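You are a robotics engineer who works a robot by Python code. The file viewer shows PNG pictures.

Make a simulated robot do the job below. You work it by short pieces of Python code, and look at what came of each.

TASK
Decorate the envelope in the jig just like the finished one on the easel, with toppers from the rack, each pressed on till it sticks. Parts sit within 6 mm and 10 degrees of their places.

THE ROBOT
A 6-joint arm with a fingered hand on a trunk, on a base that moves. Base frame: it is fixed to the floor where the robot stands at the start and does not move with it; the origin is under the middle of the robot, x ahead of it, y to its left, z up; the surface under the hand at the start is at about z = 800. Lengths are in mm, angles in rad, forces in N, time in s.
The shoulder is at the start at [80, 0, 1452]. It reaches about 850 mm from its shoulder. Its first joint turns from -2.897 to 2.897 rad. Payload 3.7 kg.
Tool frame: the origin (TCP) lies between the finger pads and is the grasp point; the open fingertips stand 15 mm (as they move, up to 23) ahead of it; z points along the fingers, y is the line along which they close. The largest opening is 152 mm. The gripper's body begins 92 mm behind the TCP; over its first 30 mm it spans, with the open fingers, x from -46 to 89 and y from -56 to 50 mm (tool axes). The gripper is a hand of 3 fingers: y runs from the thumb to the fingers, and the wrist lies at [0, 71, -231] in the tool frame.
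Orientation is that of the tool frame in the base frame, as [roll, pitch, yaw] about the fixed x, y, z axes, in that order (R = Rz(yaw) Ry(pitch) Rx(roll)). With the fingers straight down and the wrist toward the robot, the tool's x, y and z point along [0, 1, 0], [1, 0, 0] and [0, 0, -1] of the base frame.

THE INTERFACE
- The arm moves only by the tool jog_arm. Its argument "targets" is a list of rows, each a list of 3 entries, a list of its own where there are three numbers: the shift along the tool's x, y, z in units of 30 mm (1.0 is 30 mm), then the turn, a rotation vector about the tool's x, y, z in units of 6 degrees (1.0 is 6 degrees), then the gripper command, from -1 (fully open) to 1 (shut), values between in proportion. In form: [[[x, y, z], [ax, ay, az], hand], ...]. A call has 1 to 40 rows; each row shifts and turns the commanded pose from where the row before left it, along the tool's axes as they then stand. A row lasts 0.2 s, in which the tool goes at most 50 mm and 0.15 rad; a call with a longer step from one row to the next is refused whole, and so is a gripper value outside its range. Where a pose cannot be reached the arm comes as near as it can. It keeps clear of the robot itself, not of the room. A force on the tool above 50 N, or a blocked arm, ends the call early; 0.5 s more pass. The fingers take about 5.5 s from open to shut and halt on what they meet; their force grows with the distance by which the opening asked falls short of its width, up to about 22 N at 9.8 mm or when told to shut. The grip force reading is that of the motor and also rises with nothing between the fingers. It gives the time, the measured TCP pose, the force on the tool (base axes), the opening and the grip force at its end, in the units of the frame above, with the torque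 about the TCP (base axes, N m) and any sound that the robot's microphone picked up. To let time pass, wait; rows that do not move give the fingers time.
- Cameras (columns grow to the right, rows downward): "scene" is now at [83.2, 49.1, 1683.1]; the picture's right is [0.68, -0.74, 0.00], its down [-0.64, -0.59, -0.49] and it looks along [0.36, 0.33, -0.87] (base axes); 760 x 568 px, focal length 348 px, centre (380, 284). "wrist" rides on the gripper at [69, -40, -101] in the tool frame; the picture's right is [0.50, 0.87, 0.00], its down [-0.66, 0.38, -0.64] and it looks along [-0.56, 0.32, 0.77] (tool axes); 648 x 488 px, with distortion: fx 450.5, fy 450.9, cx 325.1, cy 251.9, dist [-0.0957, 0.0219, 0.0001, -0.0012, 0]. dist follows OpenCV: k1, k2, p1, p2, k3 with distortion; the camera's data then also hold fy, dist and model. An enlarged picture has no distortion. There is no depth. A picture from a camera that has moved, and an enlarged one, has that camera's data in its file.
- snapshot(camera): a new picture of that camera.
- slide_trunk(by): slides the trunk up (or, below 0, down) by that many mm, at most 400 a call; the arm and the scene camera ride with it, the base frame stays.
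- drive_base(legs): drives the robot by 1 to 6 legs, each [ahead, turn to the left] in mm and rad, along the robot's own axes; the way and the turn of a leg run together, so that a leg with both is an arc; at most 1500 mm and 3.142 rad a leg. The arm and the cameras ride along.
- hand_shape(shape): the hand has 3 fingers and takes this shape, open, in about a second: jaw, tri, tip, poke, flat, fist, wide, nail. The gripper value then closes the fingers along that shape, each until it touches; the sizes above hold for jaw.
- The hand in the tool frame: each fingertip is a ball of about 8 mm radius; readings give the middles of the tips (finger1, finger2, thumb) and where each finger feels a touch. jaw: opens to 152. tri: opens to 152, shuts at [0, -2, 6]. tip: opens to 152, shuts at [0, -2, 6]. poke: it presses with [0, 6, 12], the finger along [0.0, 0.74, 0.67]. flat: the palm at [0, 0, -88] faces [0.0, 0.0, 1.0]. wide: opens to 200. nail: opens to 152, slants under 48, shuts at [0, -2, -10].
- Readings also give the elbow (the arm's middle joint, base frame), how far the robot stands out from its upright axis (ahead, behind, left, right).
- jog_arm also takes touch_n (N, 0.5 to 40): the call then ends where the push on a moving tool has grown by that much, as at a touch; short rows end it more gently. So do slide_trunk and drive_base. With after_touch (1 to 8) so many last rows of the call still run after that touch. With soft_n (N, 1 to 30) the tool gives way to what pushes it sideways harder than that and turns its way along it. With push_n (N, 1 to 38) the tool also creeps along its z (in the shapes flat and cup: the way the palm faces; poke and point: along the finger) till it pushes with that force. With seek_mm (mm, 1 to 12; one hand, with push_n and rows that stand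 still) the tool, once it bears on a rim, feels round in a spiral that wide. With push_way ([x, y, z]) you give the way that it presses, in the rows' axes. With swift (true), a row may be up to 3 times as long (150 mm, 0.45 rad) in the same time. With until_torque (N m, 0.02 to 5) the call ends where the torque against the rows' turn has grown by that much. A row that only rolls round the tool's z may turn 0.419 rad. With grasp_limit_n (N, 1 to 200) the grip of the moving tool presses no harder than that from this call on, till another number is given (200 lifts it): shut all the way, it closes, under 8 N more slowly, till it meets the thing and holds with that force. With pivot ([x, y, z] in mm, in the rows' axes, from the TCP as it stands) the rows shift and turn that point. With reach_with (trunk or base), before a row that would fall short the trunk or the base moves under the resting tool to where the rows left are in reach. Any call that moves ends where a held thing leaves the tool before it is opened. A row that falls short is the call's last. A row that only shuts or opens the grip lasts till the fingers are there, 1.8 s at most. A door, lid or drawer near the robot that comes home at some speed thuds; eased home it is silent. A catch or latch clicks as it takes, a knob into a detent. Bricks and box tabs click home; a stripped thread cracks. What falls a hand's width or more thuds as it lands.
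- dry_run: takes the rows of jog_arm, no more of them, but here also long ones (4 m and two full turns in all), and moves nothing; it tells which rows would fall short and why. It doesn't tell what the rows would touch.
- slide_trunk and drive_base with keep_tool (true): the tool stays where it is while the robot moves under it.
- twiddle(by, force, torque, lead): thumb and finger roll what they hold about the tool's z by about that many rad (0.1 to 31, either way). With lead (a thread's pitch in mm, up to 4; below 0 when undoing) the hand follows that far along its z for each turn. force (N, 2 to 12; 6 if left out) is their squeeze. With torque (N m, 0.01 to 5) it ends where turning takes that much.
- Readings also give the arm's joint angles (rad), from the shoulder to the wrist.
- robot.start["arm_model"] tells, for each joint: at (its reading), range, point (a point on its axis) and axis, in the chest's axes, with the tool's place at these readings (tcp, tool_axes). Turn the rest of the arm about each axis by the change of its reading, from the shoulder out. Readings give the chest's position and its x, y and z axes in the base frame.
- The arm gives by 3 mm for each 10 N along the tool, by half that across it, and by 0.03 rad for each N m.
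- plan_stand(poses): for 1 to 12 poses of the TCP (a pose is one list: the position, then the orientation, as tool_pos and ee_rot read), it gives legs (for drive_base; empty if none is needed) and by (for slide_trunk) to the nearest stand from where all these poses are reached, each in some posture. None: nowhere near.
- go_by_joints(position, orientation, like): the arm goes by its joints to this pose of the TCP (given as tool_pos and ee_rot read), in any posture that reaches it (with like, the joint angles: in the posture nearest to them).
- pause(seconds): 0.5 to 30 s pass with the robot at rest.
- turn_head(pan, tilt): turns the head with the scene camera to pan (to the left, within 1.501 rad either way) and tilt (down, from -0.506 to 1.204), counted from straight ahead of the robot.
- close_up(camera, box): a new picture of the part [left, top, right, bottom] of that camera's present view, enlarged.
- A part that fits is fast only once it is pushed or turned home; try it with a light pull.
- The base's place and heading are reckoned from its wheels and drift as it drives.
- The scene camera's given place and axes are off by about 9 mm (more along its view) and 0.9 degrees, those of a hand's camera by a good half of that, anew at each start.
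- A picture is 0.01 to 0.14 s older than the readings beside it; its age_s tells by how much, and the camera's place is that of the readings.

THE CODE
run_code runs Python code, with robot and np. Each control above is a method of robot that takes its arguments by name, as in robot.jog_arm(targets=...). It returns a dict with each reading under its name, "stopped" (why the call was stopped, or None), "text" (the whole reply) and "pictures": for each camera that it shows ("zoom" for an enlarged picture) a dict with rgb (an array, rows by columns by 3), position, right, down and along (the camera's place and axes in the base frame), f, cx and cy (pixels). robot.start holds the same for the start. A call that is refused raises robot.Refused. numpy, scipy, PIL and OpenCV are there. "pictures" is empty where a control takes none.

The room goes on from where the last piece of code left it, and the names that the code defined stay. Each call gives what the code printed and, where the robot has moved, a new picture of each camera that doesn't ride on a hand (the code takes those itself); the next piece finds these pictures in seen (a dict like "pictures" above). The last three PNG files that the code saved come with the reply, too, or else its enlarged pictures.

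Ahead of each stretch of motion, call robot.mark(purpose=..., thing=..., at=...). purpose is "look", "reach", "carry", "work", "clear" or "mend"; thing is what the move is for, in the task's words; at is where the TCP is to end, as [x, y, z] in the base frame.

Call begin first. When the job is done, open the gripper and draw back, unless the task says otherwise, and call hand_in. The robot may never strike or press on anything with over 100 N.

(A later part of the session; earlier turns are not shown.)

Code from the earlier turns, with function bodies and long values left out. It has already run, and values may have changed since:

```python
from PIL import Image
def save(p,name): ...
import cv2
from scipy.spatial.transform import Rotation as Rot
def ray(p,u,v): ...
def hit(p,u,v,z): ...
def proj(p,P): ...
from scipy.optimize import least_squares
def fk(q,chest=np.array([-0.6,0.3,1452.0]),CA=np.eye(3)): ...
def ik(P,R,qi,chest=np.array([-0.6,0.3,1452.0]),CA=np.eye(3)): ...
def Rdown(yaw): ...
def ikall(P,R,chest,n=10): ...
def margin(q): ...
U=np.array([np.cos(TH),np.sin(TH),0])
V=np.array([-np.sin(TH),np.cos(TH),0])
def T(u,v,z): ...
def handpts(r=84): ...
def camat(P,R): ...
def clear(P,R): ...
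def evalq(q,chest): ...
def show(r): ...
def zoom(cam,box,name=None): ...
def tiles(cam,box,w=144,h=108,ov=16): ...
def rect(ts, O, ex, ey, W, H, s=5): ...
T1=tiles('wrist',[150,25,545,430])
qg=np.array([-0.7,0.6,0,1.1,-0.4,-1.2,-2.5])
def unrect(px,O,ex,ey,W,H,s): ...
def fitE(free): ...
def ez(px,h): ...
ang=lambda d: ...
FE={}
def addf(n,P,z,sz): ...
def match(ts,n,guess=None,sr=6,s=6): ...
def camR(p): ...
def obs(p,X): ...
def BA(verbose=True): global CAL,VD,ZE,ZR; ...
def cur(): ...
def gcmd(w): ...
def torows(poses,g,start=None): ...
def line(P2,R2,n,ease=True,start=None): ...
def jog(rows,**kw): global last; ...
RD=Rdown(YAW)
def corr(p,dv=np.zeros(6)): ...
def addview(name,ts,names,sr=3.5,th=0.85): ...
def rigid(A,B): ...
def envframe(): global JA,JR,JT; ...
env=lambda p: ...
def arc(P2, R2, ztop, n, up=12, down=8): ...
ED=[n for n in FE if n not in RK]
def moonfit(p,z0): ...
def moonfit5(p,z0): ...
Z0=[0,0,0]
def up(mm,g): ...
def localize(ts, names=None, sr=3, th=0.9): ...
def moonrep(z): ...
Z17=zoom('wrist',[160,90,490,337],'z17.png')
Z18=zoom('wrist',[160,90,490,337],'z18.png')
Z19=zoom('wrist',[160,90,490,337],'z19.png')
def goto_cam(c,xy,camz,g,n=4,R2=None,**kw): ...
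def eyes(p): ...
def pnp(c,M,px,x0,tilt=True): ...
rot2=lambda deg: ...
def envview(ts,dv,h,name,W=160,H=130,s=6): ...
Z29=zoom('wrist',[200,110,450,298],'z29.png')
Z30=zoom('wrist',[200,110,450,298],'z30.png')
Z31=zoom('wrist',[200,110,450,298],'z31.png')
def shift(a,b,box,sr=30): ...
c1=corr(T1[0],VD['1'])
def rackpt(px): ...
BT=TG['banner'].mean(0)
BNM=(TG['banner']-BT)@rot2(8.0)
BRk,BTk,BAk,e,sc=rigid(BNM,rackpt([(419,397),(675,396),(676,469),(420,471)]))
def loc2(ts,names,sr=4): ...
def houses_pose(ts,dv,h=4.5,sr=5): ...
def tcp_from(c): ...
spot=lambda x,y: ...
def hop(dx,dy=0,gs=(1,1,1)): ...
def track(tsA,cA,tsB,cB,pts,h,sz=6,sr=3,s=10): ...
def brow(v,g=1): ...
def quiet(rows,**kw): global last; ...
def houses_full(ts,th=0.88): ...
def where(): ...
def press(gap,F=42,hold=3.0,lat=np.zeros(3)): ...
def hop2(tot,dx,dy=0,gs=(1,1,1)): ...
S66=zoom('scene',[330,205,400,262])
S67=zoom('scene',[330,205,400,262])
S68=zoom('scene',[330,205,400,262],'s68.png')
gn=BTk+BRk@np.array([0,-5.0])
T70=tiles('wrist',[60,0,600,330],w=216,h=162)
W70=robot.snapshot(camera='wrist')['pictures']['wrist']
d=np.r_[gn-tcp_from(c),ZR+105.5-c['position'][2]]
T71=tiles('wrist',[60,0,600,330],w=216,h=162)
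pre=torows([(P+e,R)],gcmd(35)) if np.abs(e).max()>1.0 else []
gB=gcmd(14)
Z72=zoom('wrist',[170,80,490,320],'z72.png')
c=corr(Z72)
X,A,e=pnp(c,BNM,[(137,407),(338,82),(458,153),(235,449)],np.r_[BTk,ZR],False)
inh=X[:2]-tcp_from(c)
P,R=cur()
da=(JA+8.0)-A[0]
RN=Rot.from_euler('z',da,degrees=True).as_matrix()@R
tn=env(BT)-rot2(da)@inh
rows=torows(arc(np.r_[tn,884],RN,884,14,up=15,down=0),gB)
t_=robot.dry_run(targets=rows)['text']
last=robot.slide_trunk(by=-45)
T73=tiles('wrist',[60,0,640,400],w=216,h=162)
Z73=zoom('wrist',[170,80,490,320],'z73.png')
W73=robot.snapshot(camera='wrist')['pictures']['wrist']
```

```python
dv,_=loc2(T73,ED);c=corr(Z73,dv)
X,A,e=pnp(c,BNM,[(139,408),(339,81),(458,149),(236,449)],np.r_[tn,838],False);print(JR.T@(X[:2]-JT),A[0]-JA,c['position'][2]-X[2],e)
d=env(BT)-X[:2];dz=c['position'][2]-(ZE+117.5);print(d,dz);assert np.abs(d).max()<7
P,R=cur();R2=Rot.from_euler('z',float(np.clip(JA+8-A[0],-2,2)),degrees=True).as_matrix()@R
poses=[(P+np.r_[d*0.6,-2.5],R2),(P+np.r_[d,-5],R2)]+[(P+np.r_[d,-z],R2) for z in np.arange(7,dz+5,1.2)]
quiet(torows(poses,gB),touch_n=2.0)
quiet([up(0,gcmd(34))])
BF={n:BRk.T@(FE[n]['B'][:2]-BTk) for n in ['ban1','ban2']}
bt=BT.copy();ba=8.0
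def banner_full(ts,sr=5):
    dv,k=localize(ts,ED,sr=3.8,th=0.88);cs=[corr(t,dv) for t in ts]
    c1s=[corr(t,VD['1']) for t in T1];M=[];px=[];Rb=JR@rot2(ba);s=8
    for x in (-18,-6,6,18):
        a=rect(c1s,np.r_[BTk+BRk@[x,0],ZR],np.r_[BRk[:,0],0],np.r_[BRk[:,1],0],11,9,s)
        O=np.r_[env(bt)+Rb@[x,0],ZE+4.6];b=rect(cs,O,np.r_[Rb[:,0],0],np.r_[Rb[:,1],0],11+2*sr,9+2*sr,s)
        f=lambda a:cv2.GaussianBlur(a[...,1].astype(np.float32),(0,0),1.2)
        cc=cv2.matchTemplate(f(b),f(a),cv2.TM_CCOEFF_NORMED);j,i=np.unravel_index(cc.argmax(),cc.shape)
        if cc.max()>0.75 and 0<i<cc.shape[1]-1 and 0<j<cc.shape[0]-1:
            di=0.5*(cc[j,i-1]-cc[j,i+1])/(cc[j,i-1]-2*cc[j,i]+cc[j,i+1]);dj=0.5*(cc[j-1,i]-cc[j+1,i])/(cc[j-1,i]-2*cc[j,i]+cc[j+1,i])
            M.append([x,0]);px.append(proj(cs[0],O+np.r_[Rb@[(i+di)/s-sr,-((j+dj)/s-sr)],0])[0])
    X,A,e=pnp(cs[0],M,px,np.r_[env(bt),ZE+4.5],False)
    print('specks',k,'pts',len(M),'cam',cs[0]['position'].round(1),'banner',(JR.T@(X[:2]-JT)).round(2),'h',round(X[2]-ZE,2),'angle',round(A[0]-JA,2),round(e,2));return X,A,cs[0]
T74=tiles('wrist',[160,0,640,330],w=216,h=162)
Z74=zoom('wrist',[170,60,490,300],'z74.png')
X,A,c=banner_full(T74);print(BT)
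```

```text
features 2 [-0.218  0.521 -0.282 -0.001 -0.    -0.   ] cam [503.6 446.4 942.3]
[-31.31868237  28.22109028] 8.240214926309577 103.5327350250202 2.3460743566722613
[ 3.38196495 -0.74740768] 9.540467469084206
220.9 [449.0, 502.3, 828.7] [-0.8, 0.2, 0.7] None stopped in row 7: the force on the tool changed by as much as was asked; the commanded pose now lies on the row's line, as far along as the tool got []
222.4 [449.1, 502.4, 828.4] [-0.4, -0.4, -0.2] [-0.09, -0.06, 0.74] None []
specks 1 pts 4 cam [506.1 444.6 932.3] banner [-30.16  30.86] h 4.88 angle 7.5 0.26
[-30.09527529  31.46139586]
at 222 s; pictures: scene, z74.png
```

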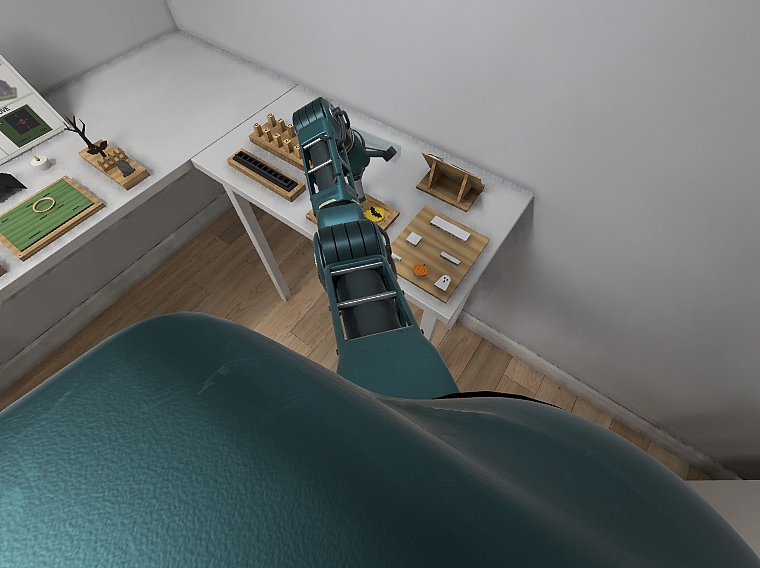

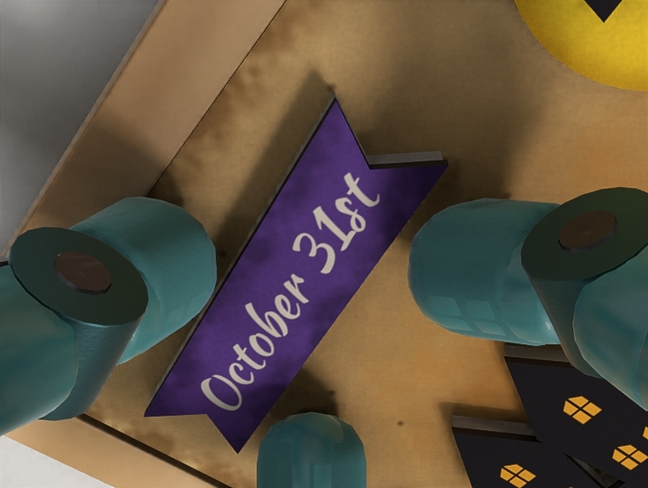

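```python
bt=JR.T@(X[:2]-JT);ba=A[0]-JA
P,R=cur();Ru=R;want=env(bt+rot2(ba)@np.array([0,-1.5]));d=want-tcp_from(c);h0=c['position'][2]-ZE;print(d,h0)
robot.mark(purpose='work',thing='press the banner topper on',at=[round(want[0]),round(want[1]),832])
g=gcmd(34)
quiet([brow([0,0,6],g),brow(np.r_[d*0.5,3.5],g),brow(np.r_[d*0.5,0],gcmd(20)),up(0,1)],grasp_limit_n=15)
T75=tiles('wrist',[160,0,640,330],w=216,h=162);dv,c=loc2(T75,ED);h=c['position'][2]-ZE;rel=rot2(-ba)@(JR.T@(tcp_from(c)-JT)-bt);print(rel,h)
tot=press(h-122.0,F=31,hold=3.6)
e=rot2(ba)@(np.array([0,-3.8])-rel)
robot.mark(purpose='work',thing='check the banner topper with a light pull',at=[round(want[0]-2),round(want[1]),830])
quiet([brow(-tot*a) for a in (0.2,0.3,0.3,0.2)]+[brow([0,0,4]),brow(np.r_[JR@e,0],gcmd(16)),up(0,gcmd(30))])
T76=tiles('wrist',[160,0,640,330],w=216,h=162)
Z76=zoom('wrist',[170,60,490,300],'z76.png')
X,A,c=banner_full(T76);print(rot2(-ba)@(JR.T@(tcp_from(c)-X[:2])),c['position'][2]-ZE)
```

```text
[3.05535056 0.89164252] 117.02512112740908
224.8 [454.0, 502.7, 839.1] [-1.3, -0.4, 0.4] None None []
features 1 [ 1.118e+00  2.870e-01 -1.720e-01 -0.000e+00  1.000e-03  0.000e+00] cam [510.1 445.8 942.7]
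[-0.07007599 -0.42235892] 127.40498090353378
227.2 [452.3, 503.3, 831.3] [-0.6, 1.6, 21.0] [-0.89, 1.54, 21.18] None []
231.3 [452.2, 503.3, 831.2] [-0.5, 1.6, 28.8] [-0.74, 0.76, 29.48] None []
233.4 [449.5, 501.7, 837.3] [0.0, 0.4, -0.3] None None []
specks 1 pts 4 cam [505.4 444.9 942. ] banner [-30.05  30.96] h 5.08 angle 7.49 0.2
[-0.64354766 -5.23782047] 126.68566971804296
at 233 s; pictures: scene, z76.png
```

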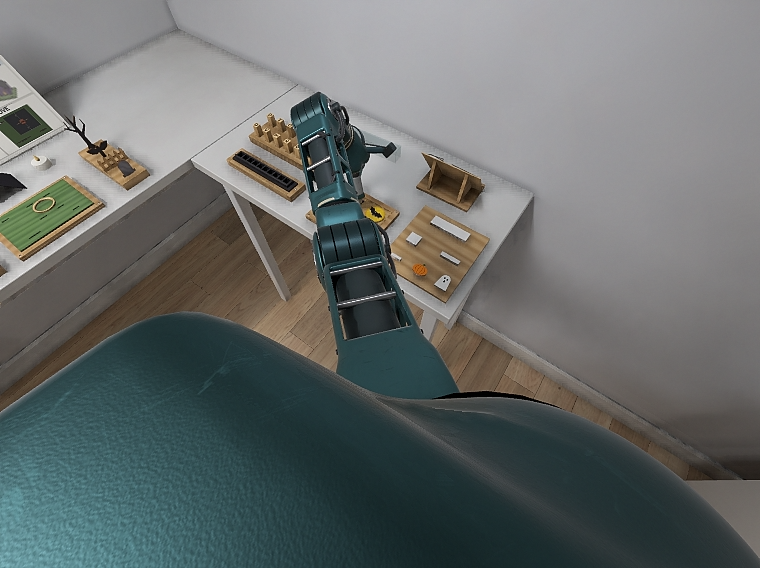

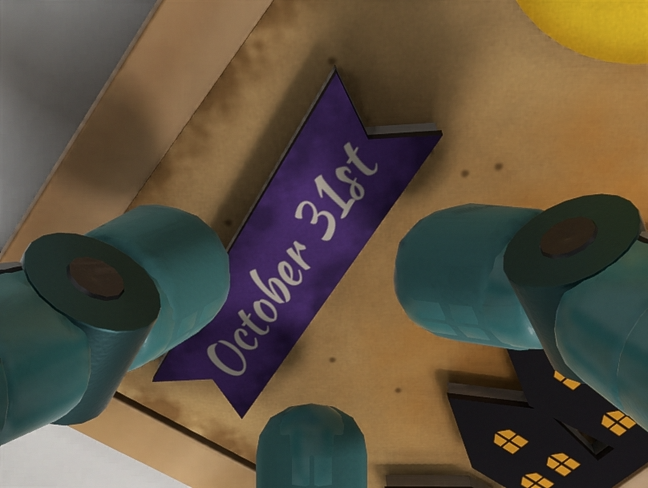

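```python
addf('pair',unrect((463,339),T(491,400,810),-V,U,200,160,5)[0],811,8)
o=obs(T1[0],FE['pair']['P1']);dd=camR(c1)@np.r_[o,1];FE['pair']['B']=c1['position']+dd*(ZE-c1['position'][2])/dd[2];ED.append('pair')
X,A,c=banner_full(T76);bt=JR.T@(X[:2]-JT);ba=A[0]-JA
S76=zoom('scene',[335,185,410,250])
d=np.r_[env(bt+rot2(ba)@np.array([0,-6.2]))-tcp_from(c),ZE+118.8-c['position'][2]];print(d)
quiet([brow(d*0.6,gcmd(30)),brow(d*0.4,gcmd(30)),brow(Z0,1),brow(Z0,1),brow(Z0,1)],grasp_limit_n=3);print(last.get('touch'),last['finger_force'],last['fingertips'])
T77=tiles('wrist',[160,0,640,330],w=216,h=162);X,A,c=banner_full(T77);print(rot2(-ba)@(JR.T@(tcp_from(c)-X[:2])),c['position'][2]-ZE)
Z77=zoom('wrist',[170,60,490,300],'z77.png');S77=zoom('scene',[335,185,410,250])
f=max(0,last['mean force'][2]);s=(2.8+0.6*f)/2
quiet([up(s,1),up(s,1),up(0,1),up(0,1),up(0,1)]);print(last.get('touch'),last['finger_force'])
T78=tiles('wrist',[160,0,640,330],w=216,h=162)
Z78=zoom('wrist',[170,60,490,300],'z78.png');S78=zoom('scene',[335,185,410,250],'s78.png')
X,A,c=banner_full(T78);print(rot2(-ba)@(JR.T@(tcp_from(c)-X[:2])),c['position'][2]-ZE)
```

```text
specks 1 pts 4 cam [505.4 444.9 942. ] banner [-30.05  30.96] h 5.08 angle 7.49 0.2
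[-0.75208688 -0.87913958 -7.88566972]
236.0 [447.7, 501.6, 831.0] [-0.8, 0.5, 3.6] [-0.83, -0.39, 3.15] None []
[None, [-12.4, 1.0, 17.0], [-0.5, -15.7, 16.4]] 2.9 [[7.1, 5.2, 4.0], [-9.8, 6.3, 7.8], [0.1, -15.0, 6.4]]
specks 1 pts 1 cam [503.1 444.4 935.6] banner [-30.59  32.37] h 4.23 angle 0.46 0.0
[-0.28552175 -9.15996577] 120.31837362665749
237.1 [447.6, 501.6, 833.3] [0.3, -0.4, 0.2] [-0.03, -0.13, 0.06] None []
[None, [-11.9, 1.4, 17.5], [-4.8, -15.6, 15.8]] 2.9
Traceback (most recent call last):
  File "code90", line 14, in <module>
    X,A,c=banner_full(T78);print(rot2(-ba)@(JR.T@(tcp_from(c)-X[:2])),c['position'][2]-ZE)
          ~~~~~~~~~~~^^^^^
  File "code88", line 22, in banner_full
    X,A,e=pnp(cs[0],M,px,np.r_[env(bt),ZE+4.5],False)
          ~~~^^^^^^^^^^^^^^^^^^^^^^^^^^^^^^^^^^^^^^^^
  File "code38", line 6, in pnp
    s=least_squares(f,np.r_[x0,YAW,0,0],loss='soft_l1',x_scale=[1,1,1,.02,.02,.02]);return s.x[:3],np.degrees(s.x[3:]),np.abs(s.fun).max()
  File "code38", line 5, in f
    R=Rot.from_euler('zxy',x[3:]).as_matrix();return np.r_[(proj(c,M@R.T+x[:3])-px).ravel(),x[4:]*(1 if tilt else 1e4)]
                                                                   ~^~~~
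ValueError: matmul: Input operand 1 has a mismatch in its core dimension 0, with gufunc signature (n?,k),(k,m?)->(n?,m?) (size 3 is different from 2)
at 237 s; pictures: scene, z77.png, z78.png, s78.png
```

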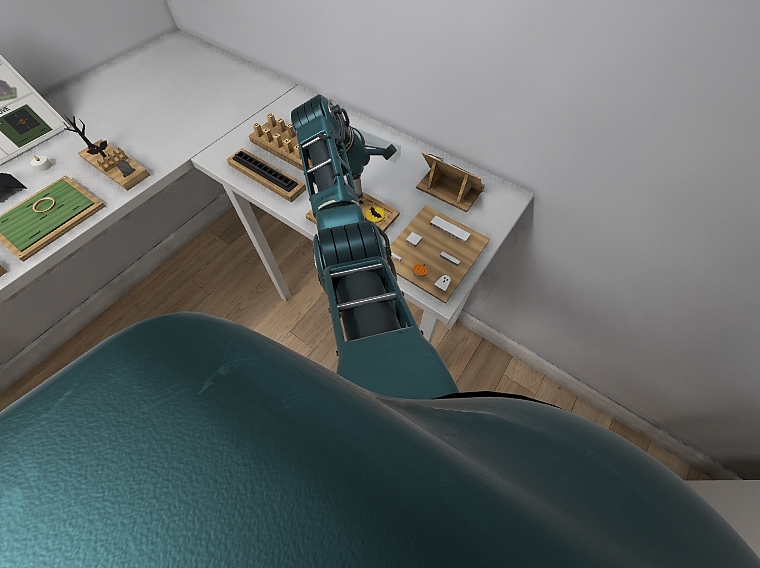

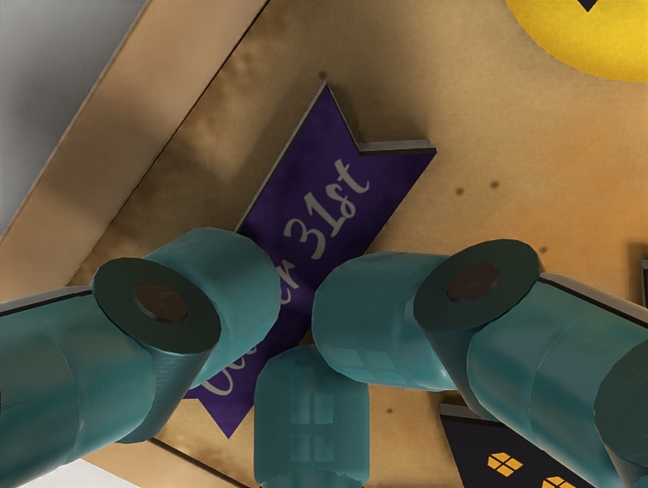

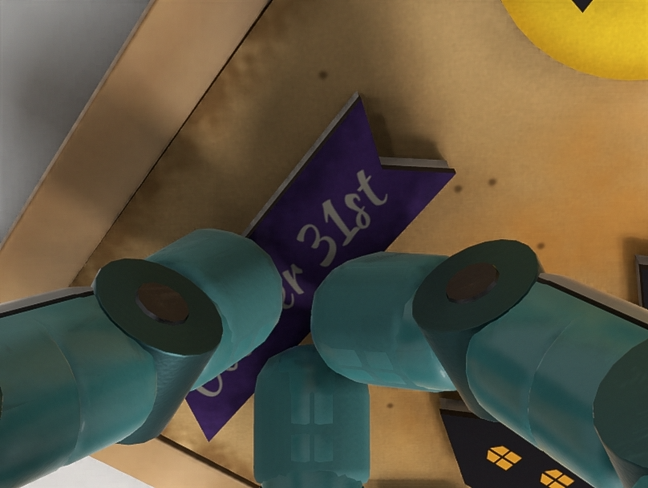

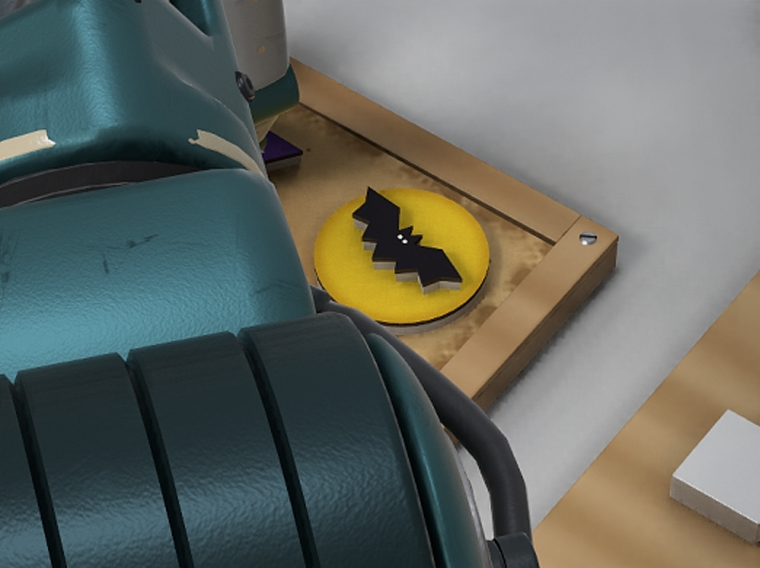

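```python
for nm,ts in dict(T73=T73,T76=T76,T77=T77,T78=T78).items():
    try: print(nm,end=' ');houses_full(ts)
    except Exception as e: print('fail',e)
def sshift(a,b,box,sr=12):
    l,t,r_,bt_=box;f=lambda p:cv2.GaussianBlur(np.log(np.asarray(p['rgb']).astype(np.float32).mean(2)+15),(0,0),1)
    A=f(a)[t:bt_,l:r_];l2,t2=max(0,l-sr),max(0,t-sr);B=f(b)[t2:bt_+sr,l2:r_+sr];c=cv2.matchTemplate(B,A,cv2.TM_CCOEFF_NORMED);j,i=np.unravel_index(c.argmax(),c.shape)
    di=0.5*(c[j,i-1]-c[j,i+1])/(c[j,i-1]-2*c[j,i]+c[j,i+1]);dj=0.5*(c[j-1,i]-c[j+1,i])/(c[j-1,i]-2*c[j,i]+c[j+1,i])
    return np.array([i+di+l2-l,j+dj+t2-t])
bx=dict(s1=(668,183,698,210),s2=(362,526,392,553),web=(305,425,410,480),bat=(425,135,555,262),house=(235,300,315,370),dots=(300,110,325,190))
for a,b,n in ((S66,S67,'H4 pinch'),(S67,S68,'H4 pull')):
    r={k:sshift(a,b,v) for k,v in bx.items()};j=(r['s1']+r['s2'])/2;print(n,{k:(v-j).round(1).tolist() for k,v in r.items()})
bx=dict(s1=(575,226,602,252),bat=(348,183,468,298))
for a,b,n in ((S76,S77,'banner pinch'),(S77,S78,'banner pull')):
    r={k:sshift(a,b,v) for k,v in bx.items()};print(n,(r['bat']-r['s1']).round(1))
im=np.vstack([np.hstack([Z17['rgb'][:250],Z18['rgb'][:250]]),np.hstack([Z19['rgb'][:250],Z29['rgb'][:250]]),np.hstack([Z30['rgb'][:250],Z31['rgb'][:250]])]).astype(np.uint8)
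Image.fromarray((255*(im/255.)**0.7).astype(np.uint8)).save('cmp.png')
```

```text
T73 specks 2 [-0.2  0.5 -0.3] pts 3 cam [503.5 446.3 942.3] houses [-15.56 -51.31] h 4.63 angle -0.11 0.07
T76 specks 1 [ 0.6  0.5 -0.1] pts 2 cam [505.4 444.9 942. ] houses [-15.41 -51.1 ] h 4.97 angle -0.12 0.0
T77 specks 1 [ 1.3  0.1 -0.1] pts 2 cam [503.1 444.4 935.6] houses [-16.29 -51.82] h 4.1 angle -0.58 0.0
T78 specks 2 [ 0.1 -0.1 -0.5] pts 2 cam [504.9 443.9 938.3] houses [-15.66 -51.16] h 4.8 angle -0.25 0.0
H4 pinch {'s1': [0.0, 0.1], 's2': [-0.0, -0.1], 'web': [1.4, 1.2], 'bat': [1.7, 1.4], 'house': [1.6, 1.3], 'dots': [1.8, 1.3]}
H4 pull {'s1': [0.0, -0.1], 's2': [-0.0, 0.1], 'web': [2.1, -0.2], 'bat': [1.3, -0.6], 'house': [4.5, -2.9], 'dots': [0.9, -0.3]}
banner pinch [-2.   0.9]
banner pull [-0.   0.1]
at 237 s; pictures: cmp.png
```

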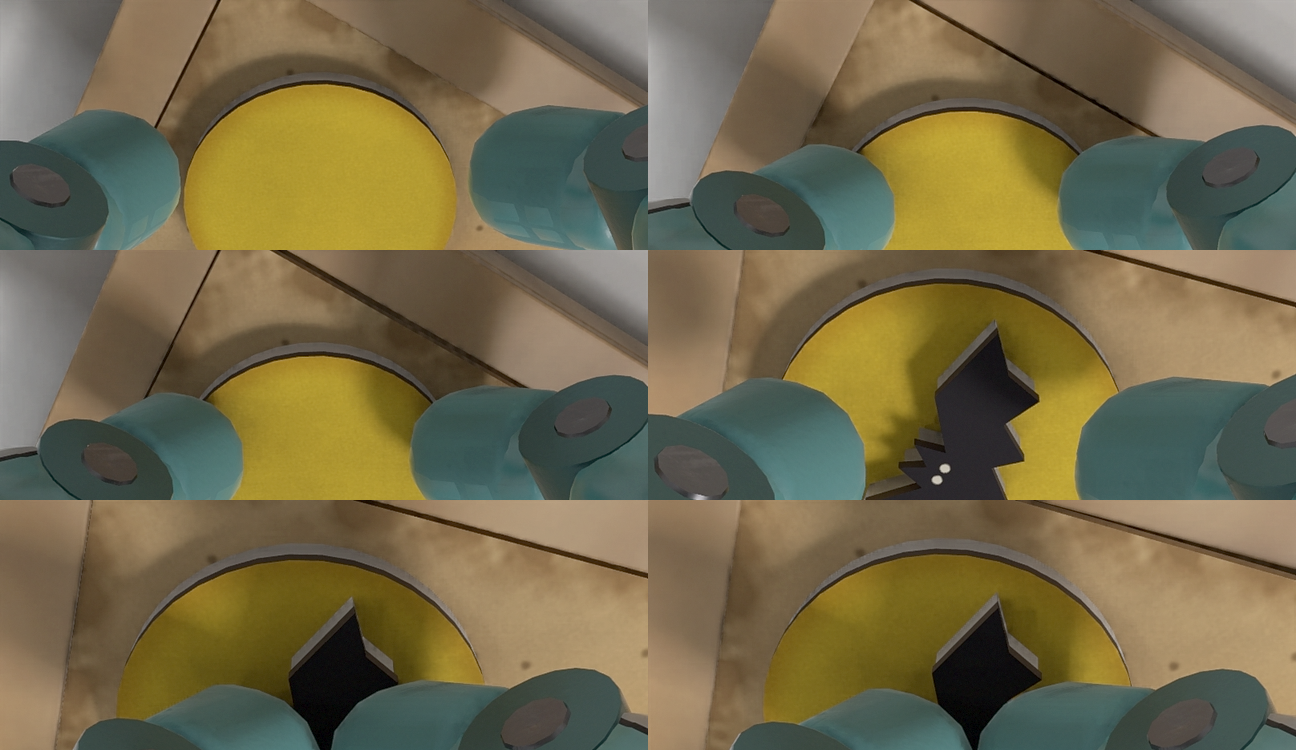

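```python
robot.mark(purpose='mend',thing='banner topper: grip anew, lift clear and set it down again',at=[449,502,830])
quiet([up(-2.5,1),up(0,gcmd(34))])
T79=tiles('wrist',[160,0,640,330],w=216,h=162)
Z79=zoom('wrist',[170,60,490,300],'z79.png')
ba=-1.0;bt=np.array([-30.2,30.0])
X,A,c=banner_full(T79);bt=JR.T@(X[:2]-JT);ba=A[0]-JA
X,A,c=banner_full(T79);bt=JR.T@(X[:2]-JT);ba=A[0]-JA
print(rot2(-ba)@(JR.T@(tcp_from(c)-X[:2])),c['position'][2]-ZE,np.degrees(last['ee_rot'][2])-JA)
```

```text
238.2 [447.3, 501.5, 833.0] [-0.1, 0.8, -0.3] None None []
specks 1 pts 4 cam [504.9 443.3 937.2] banner [-29.91  30.68] h 5.21 angle -0.78 0.24
specks 1 pts 4 cam [504.9 443.3 937.2] banner [-29.92  30.66] h 5.19 angle -0.72 0.14
[ 1.57159961 -5.71871003] 121.92944369612621 7.1783577465695885
at 238 s; pictures: scene, z79.png
```

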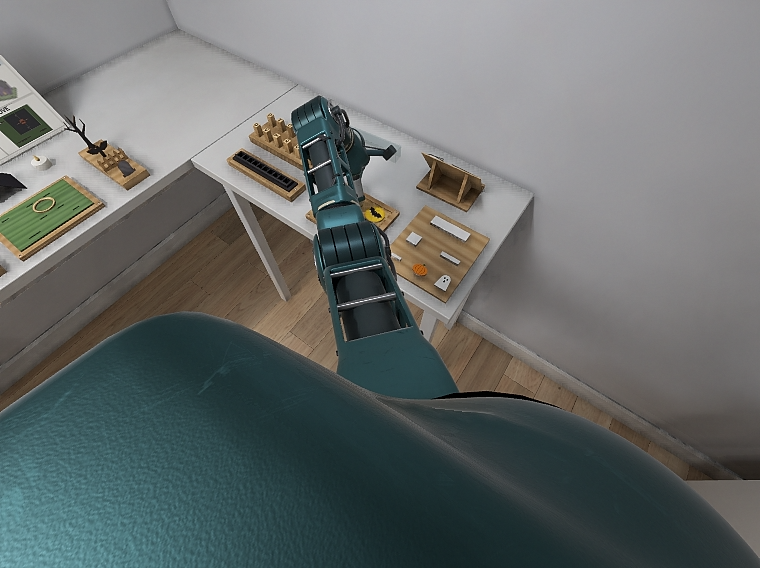

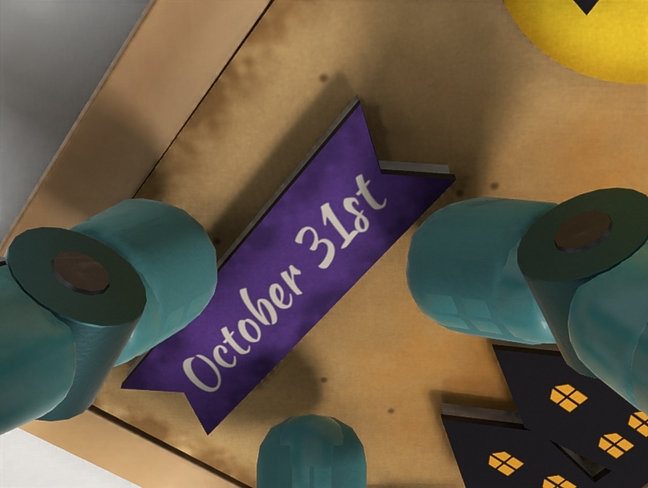

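```python
P,R=cur();R2=Rot.from_euler('z',-7.9,degrees=True).as_matrix()@R
d=np.r_[env(bt+rot2(ba)@np.array([0,-5.3]))-tcp_from(c),-3.8];print(d)
quiet(torows(line(P+d,R2,3),gcmd(30)))
T80=tiles('wrist',[160,0,640,330],w=216,h=162);X,A,c=banner_full(T80);rel=rot2(-ba)@(JR.T@(tcp_from(c)-X[:2]));hh=c['position'][2]-X[2]+4.6;print(rel,hh)
Ru=cur()[1];e=np.r_[JR@rot2(ba)@(np.array([0,-5.5])-rel),118.0-hh];print(e)
gN=gcmd(6)
quiet(([brow(e,gcmd(26))] if np.abs(e).max()>0.9 else [])+[brow(Z0,1),brow(Z0,1),brow(Z0,1)],grasp_limit_n=3);print(last.get('touch'),last['finger_force'],last['fingertips'])
Z81=zoom('wrist',[170,60,490,300],'z81.png')
```

```text
[ 0.21005249  1.61279923 -3.8       ]
239.1 [448.8, 502.2, 828.3] [0.4, 0.0, 0.6] None None []
specks 1 pts 4 cam [497.4 438.2 932.5] banner [-30.18  30.54] h 4.81 angle -0.66 0.19
[-0.07335334 -4.6564397 ] 117.02796896640209
[-0.82677573 -0.18280201  0.97203103]
241.2 [444.7, 502.0, 829.5] [-5.1, -2.8, 3.0] [-5.06, -2.71, 3.6] None []
[[10.2, 1.5, 16.5], [-10.9, 1.2, 15.3], [0.5, -16.5, 13.8]] 3.2 [[9.7, 6.3, 6.8], [-9.9, 5.2, 6.0], [0.3, -16.9, 5.2]]
at 241 s; pictures: scene, z81.png
```

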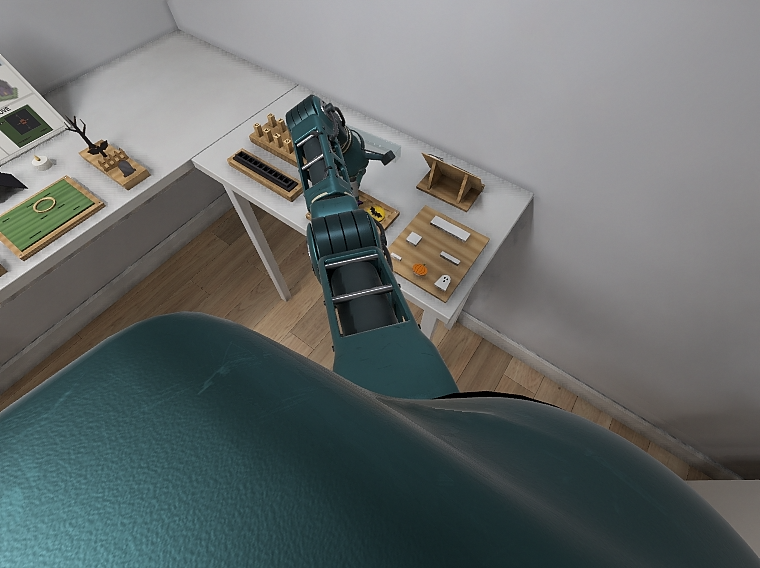

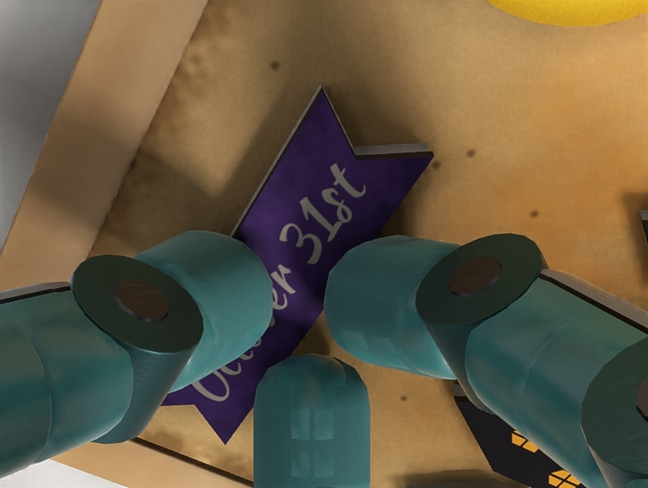

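```python
S81=zoom('scene',[335,185,410,250])
quiet([brow([-2.2,-1.2,0.5]),brow([-1.3,-0.7,2]),brow([0,0,4]),brow([0,0,8]),brow([0,0,10]),brow([0,0,5])]);print(last.get('touch'),last['finger_force'],last['fingertips'])
Z82=zoom('wrist',[170,60,490,300],'z82.png');S82=zoom('scene',[300,170,420,260],'s82.png')
T82=tiles('wrist',[100,0,640,400],w=216,h=162)
save(Z82,'z82.png');save(S82,'s82.png')
```

```text
242.8 [446.0, 499.2, 856.3] [-0.7, 0.4, -0.2] None None []
[[7.7, 0.0, 14.4], None, [2.1, -18.2, 14.7]] 2.5 [[8.2, 3.1, 6.0], [-8.1, 5.3, 5.2], [0.0, -16.6, 5.7]]
at 243 s; pictures: scene, z82.png, s82.png
```

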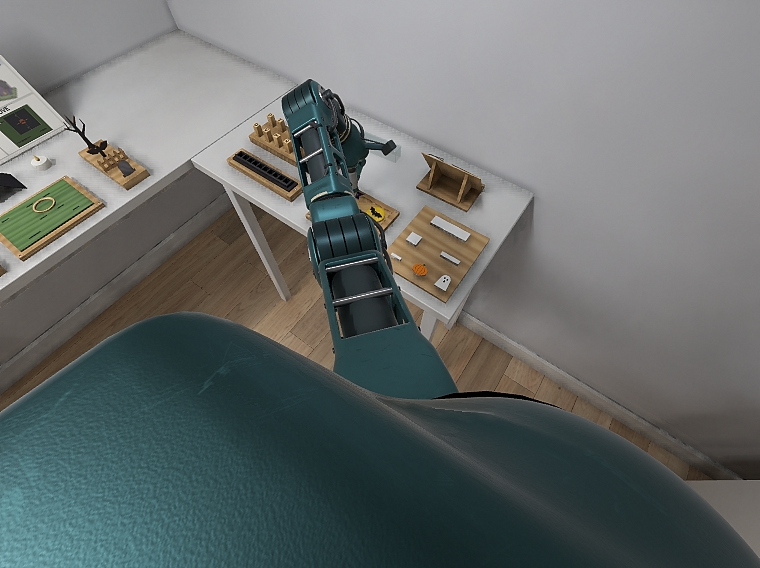

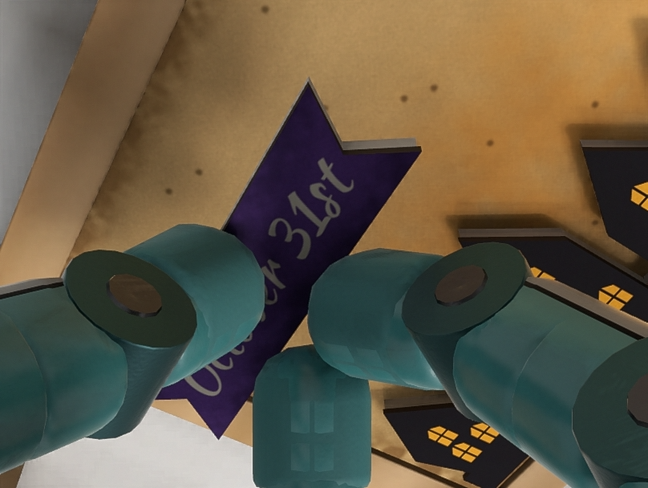

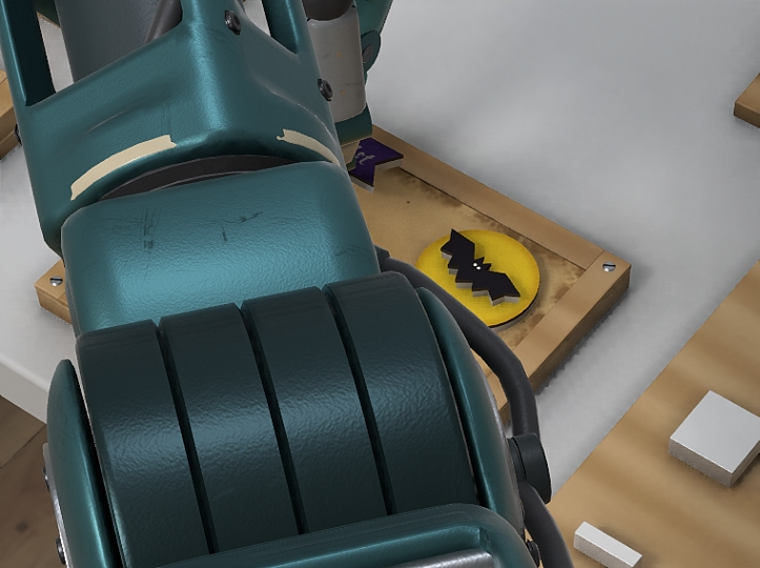

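```python
BN6=np.vstack([BNM,[[26.3,0],[-26.3,0]]])
dv,_=loc2(T82,ED);c=corr(Z82,dv)
pxN=[(309,85),(422,150),(219,441),(342,151),(186,399)]
X,A,e=pnp(c,BN6[1:],pxN,np.r_[env(BT),846],False);inh=X[:2]-tcp_from(c);print(JR.T@(X[:2]-JT),A[0]-JA,c['position'][2]-X[2],e,inh)
print(pnp(c,BN6[1:],pxN,np.r_[env(BT),846],True))
P,R=cur();da=JA+8-A[0];R2=Rot.from_euler('z',da,degrees=True).as_matrix()@R
d=np.r_[env(BT)-rot2(da)@inh-tcp_from(c),ZE+4.6+3.5-X[2]];print(da,d)
poses=[(P+d*[a,a,b],Rot.from_euler('z',da*a,degrees=True).as_matrix()@R) for a,b in [(0.3,0.1),(0.7,0.35),(1,0.65),(1,0.9),(1,1)]]
quiet(torows(poses,1.0));print(last.get('touch'),last['finger_force'],last['fingertips'])
T83=tiles('wrist',[160,0,640,330],w=216,h=162);Z83=zoom('wrist',[170,60,490,300],'z83.png')
dv,_=loc2(T83,ED);c=corr(Z83,dv)
X,A,e=pnp(c,BN6[1:],pxN,np.r_[env(BT),824],False);print(JR.T@(X[:2]-JT),A[0]-JA,X[2]-ZE,shift(Z82,Z83,(280,155,360,250)))
```

```text
features 1 [ 0.511 -0.188 -0.147  0.     0.001  0.   ] cam [492.7 435.3 962.2]
[-28.5018009   29.31456427] 0.004658555250898644 115.255370988462 2.668403722221967 [8.58093049 1.67133747]
(array([452.06687977, 500.9680675 , 847.04988783]), array([-81.70502386,  -0.98632978,   2.53936777]), np.float64(2.446856910790302))
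7.995341444749101 [  2.21274895   0.70683229 -23.53106005]
244.1 [448.2, 500.2, 832.3] [0.1, -0.5, -0.2] None None []
[[8.2, 0.2, 14.7], None, [2.0, -17.9, 14.7]] 2.8 [[8.2, 3.1, 6.0], [-8.1, 5.3, 5.2], [0.0, -16.6, 5.7]]
features 2 [ 6.333e+00  1.185e+00  8.434e+00 -1.800e-02  3.000e-03 -1.180e-01] cam [496.1 444.5 931. ]
[-34.00936627  24.84866083] 13.54753988543736 5.055303496212446 (0, 0, 0.96)
at 244 s; pictures: scene, z83.png
```

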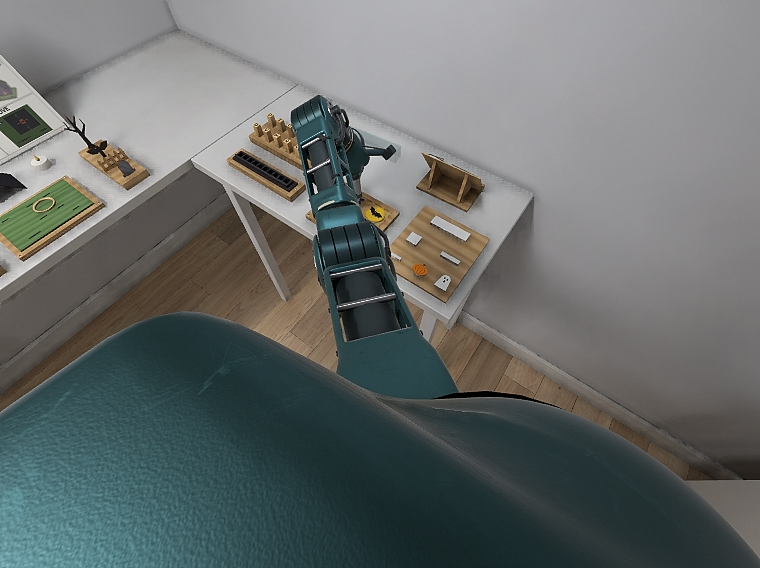

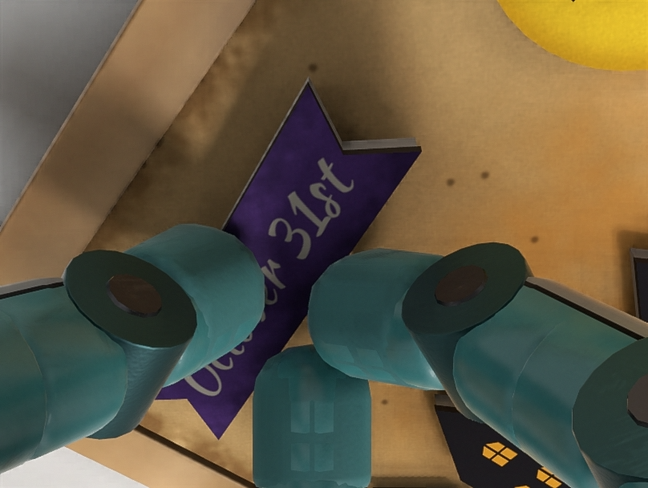

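```python
from scipy import ndimage as ndi
EX=np.r_[JR[:,0],0];EY=np.r_[JR[:,1],0]
def blobs(cs,s=8):
    im=rect(cs,np.r_[JT,ZE],EX,EY,140,105,s).astype(np.float32);g=np.log(im[...,0]+5)
    d=cv2.GaussianBlur(g,(0,0),0.35*s)-cv2.GaussianBlur(g,(0,0),1.0*s)
    paper=((im[...,0]>im[...,2]*1.35)&(im[...,0]>im[...,1]*1.1)&(im[...,0]>22)).astype(np.uint8);paper=cv2.erode(cv2.medianBlur(paper,5),np.ones((21,21),np.uint8))
    pk=(d==ndi.minimum_filter(d,15))&(d<-0.09)&(paper>0);out=[]
    for j,i in zip(*np.nonzero(pk)):
        if 0<i<d.shape[1]-1 and 0<j<d.shape[0]-1:
            di=0.5*(d[j,i-1]-d[j,i+1])/(d[j,i-1]-2*d[j,i]+d[j,i+1]);dj=0.5*(d[j-1,i]-d[j+1,i])/(d[j-1,i]-2*d[j,i]+d[j+1,i])
            out.append([(i+di-d.shape[1]/2)/s,-(j+dj-d.shape[0]/2)/s])
    return np.array(out)
DOTS=blobs([corr(t,VD['1']) for t in T1])
ref=np.array([JR.T@(FE[n]['B'][:2]-JT) for n in ED if n[0]=='d']);off=np.array([r-DOTS[np.linalg.norm(DOTS-r,axis=1).argmin()] for r in ref]);DOTS=DOTS+np.median(off,0)
DOTS=DOTS[~((DOTS[:,0]>45)&(DOTS[:,1]<-28))];print(len(DOTS),np.median(off,0))
def localize(ts,names=None,sr=None,th=None):
    ts=ts if isinstance(ts,list) else [ts];cs=[corr(t) for t in ts];B=blobs(cs)
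    D=(B[:,None]-DOTS[None]);cand=D[np.linalg.norm(D,axis=2)<4]
    sc=[(np.linalg.norm(D-t,axis=2)<0.8).sum()-0.1*np.linalg.norm(t) for t in cand];t=cand[int(np.argmax(sc))]
    I,J=np.nonzero(np.linalg.norm(D-t,axis=2)<0.8);o=[(np.r_[env(DOTS[j]),ZE],obs(cs[0],np.r_[env(B[i]),ZE])) for i,j in zip(I,J)]
    def f(dv):
        c=corr(ts[0],dv);return np.r_[dv[:3]/1.0,dv[3:]/0.004,np.concatenate([(obs(c,X)-v)*150/0.1 for X,v in o])]
    s=least_squares(f,np.zeros(6),x_scale=[1,1,1,.003,.003,.003]);return s.x,len(o)
dv,_=loc2(T83,ED);c=corr(Z83,dv)
X,A,e=pnp(c,BN6[1:],pxN,np.r_[env(BT),824],False);print(JR.T@(X[:2]-JT),BT,A[0]-JA,X[2]-ZE)
for ts in (T73,T76,T83): houses_full(ts)
```

```text
23 [ 0.03070128 -0.00898246]
features 11 [ 1.462  1.259 -0.231  0.     0.003  0.   ] cam [503.5 444.1 937.7]
[-30.63006703  31.5148996 ] [-30.09527529  31.46139586] 7.673764651982637 7.096785478958395
specks 11 [-0.2  0.6 -0.4] pts 3 cam [503.6 446.4 942.5] houses [-15.48 -51.27] h 4.69 angle -0.11 0.08
specks 11 [0.4 0.5 0.3] pts 2 cam [505.4 445.2 941.6] houses [-15.51 -51.26] h 4.73 angle -0.11 0.0
specks 11 [ 1.5  1.3 -0.2] pts 2 cam [503.5 444.1 937.7] houses [-15.51 -51.32] h 4.69 angle -0.13 0.0
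at 244 s; pictures: none, as the robot has not moved
```

```python
P,Ru=cur();rad=P[:2]-[80,0];rad/=np.linalg.norm(rad);step=np.r_[-0.16*rad,-1]
robot.mark(purpose='work',thing='press the banner topper on',at=[448,500,829])
quiet([brow([0,0,-1.5]),brow([0,0,-1.3])]+[brow(step*k) for k in (1.5,2,2.5,2)]+[brow(Z0)]*16);print(last.get('touch'),last['finger_force'],last['fingertips'])
T84=tiles('wrist',[160,0,640,330],w=216,h=162);Z84=zoom('wrist',[170,60,490,300],'z84.png');S84=zoom('scene',[335,185,410,250])
dv,c=loc2(T84,ED);print(c['position'][2]-ZE)
```

```text
248.6 [447.0, 501.6, 829.6] [-0.6, -2.2, 9.0] [-0.35, -1.49, 9.7] None []
[[7.9, -0.4, 14.0], [-5.1, 2.1, 10.2], [0.7, -18.3, 14.3]] 3.4 [[6.6, 4.1, 5.4], [-8.1, 5.3, 5.2], [0.4, -17.1, 5.9]]
features 10 [ 1.246e+00  1.470e-01 -1.690e-01 -1.000e-03  1.000e-03  1.000e-03] cam [501.9 443.6 934.3]
119.01425148311284
at 249 s; pictures: scene, z84.png
```

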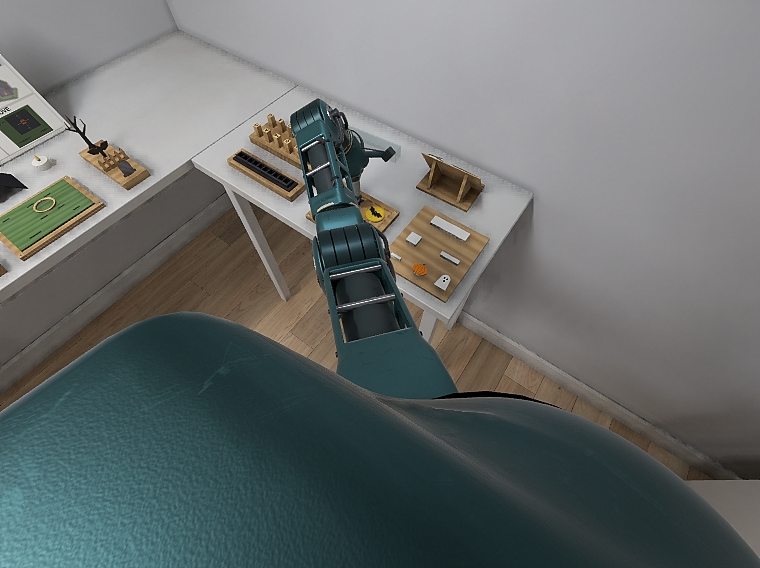

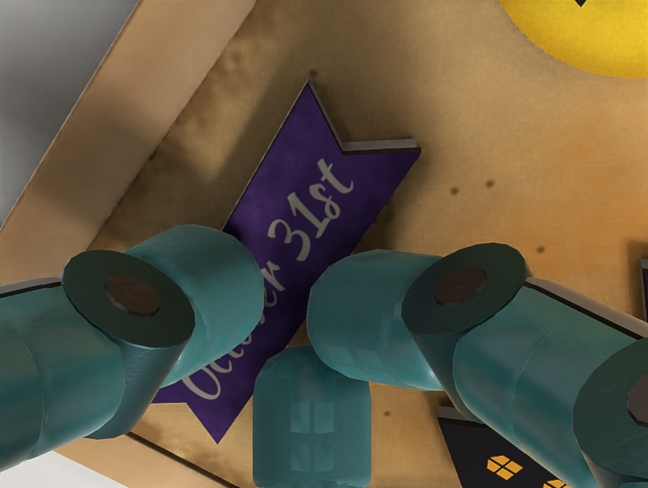

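```python
v=step*17+[0,-0.8,0];tot=step*8+v
quiet([brow(v*k) for k in (.15,.25,.3,.2,.1)]+[brow(Z0)]*20);print(last.get('touch'),last['finger_force'],last['fingertips'])
T85=tiles('wrist',[160,0,640,330],w=216,h=162);Z85=zoom('wrist',[170,60,490,300],'z85.png')
dv,c=loc2(T85,ED);print(c['position'][2]-ZE)
```

```text
253.7 [446.5, 500.0, 827.4] [-2.2, 0.5, 31.3] [-1.91, 0.58, 30.69] None []
[[7.8, -1.6, 13.8], [-6.7, 1.1, 12.5], [0.3, -18.5, 12.8]] 3.0 [[7.2, 3.8, 5.2], [-8.1, 5.3, 5.2], [0.0, -17.7, 5.2]]
features 10 [-0.115  0.303  0.42  -0.001  0.001  0.001] cam [499.4 441.3 932.9]
117.59839440723385
at 254 s; pictures: scene, z85.png
```

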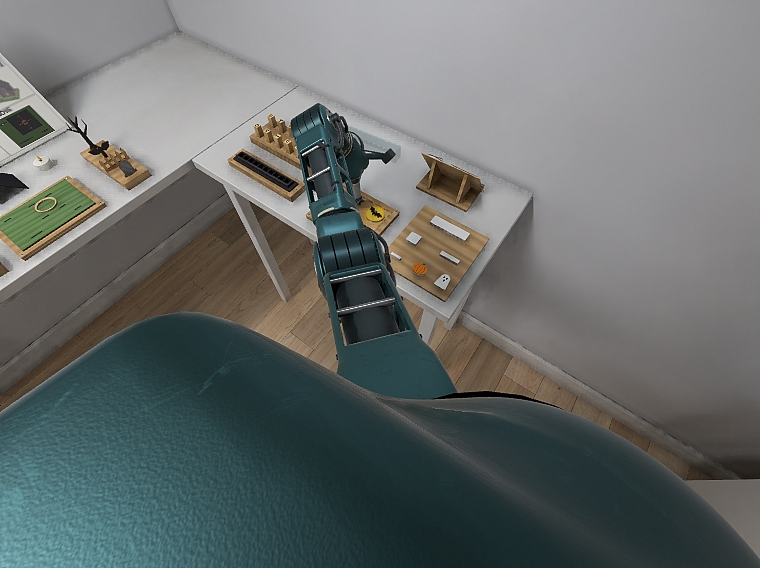

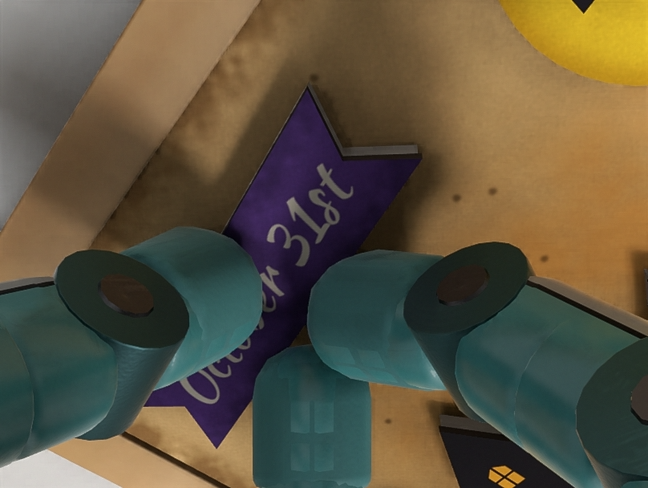

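```python
v=step*10.5;tot=tot+v
quiet([brow(v*k) for k in (.3,.35,.25,.1)]+[brow(Z0)]*18);print(last.get('touch'),last['finger_force'])
assert last['stopped'] is None
quiet([brow(-tot*k) for k in (.15,.25,.25,.17,.1)]+[brow(Z0)]*4);print(last.get('touch'),last['finger_force'])
T86=tiles('wrist',[160,0,640,330],w=216,h=162);Z86=zoom('wrist',[170,60,490,300],'z86.png');S86=zoom('scene',[335,185,410,250])
dv,c=loc2(T86,ED);print(c['position'][2]-ZE)
```

```text
258.2 [446.2, 499.9, 828.2] [-1.3, -0.4, 43.5] [-1.99, -0.85, 43.67] None []
[[8.1, -0.9, 14.0], [-7.8, 0.0, 12.2], [0.2, -17.6, 12.2]] 3.7
260.1 [447.7, 501.0, 830.4] [-0.1, -1.1, 2.0] [0.07, 0.1, 1.74] None []
[[7.8, 0.2, 14.6], [-7.5, 0.9, 11.1], [1.3, -17.6, 13.9]] 3.1
features 10 [ 1.116e+00 -1.200e-02  4.700e-02 -1.000e-03  3.000e-03  0.000e+00] cam [502.9 444.2 934.4]
119.15046526757146
at 260 s; pictures: scene, z86.png
```

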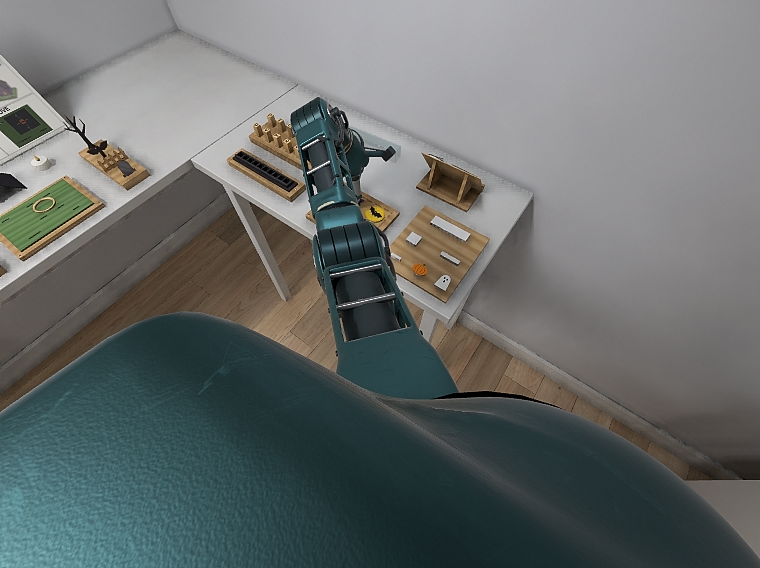

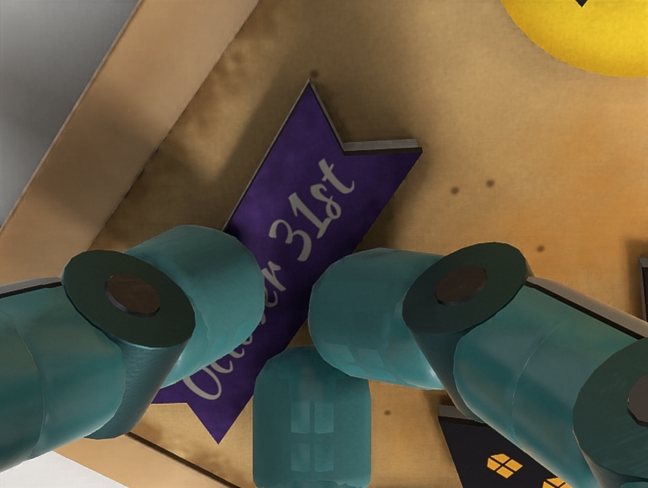

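```python
robot.mark(purpose='work',thing='check the banner topper with a light pull',at=[448,501,832])
quiet([brow([0,0,1.3]),brow([0,0,1.3]),brow([0,0,1.0])]+[brow(Z0)]*3);print(last.get('touch'),last['finger_force'])
T87=tiles('wrist',[160,0,640,330],w=216,h=162);Z87=zoom('wrist',[170,60,490,300],'z87.png');S87=zoom('scene',[335,185,410,250],'s87.png')
bx=dict(text=(300,155,360,235),tail=(345,132,425,165),pair=(445,173,500,200),d2=(306,64,322,80),moon=(500,10,640,85),frame=(60,20,140,110))
for k,v in bx.items():
    try: print(k,sshift(Z86,Z87,v).round(1))
    except Exception as e: print(k,'x')
print('scene bat vs jig',(sshift(S86,S87,(348,183,468,298),25)-sshift(S86,S87,(575,226,602,252),25)).round(1))
```

```text
261.4 [446.1, 501.5, 831.0] [0.0, 0.5, 0.2] [0.13, -0.38, 0.04] None []
[[7.0, 0.5, 14.0], None, [2.4, -18.1, 14.9]] 3.7
text [-1.7 -1. ]
tail [-1.8 -0.5]
pair [-0.6 -5.4]
d2 [ 0.7 -5.4]
moon [-1.2 -5.3]
frame [ 0. -2.]
scene bat vs jig [1.  0.6]
at 261 s; pictures: scene, z87.png, s87.png
```

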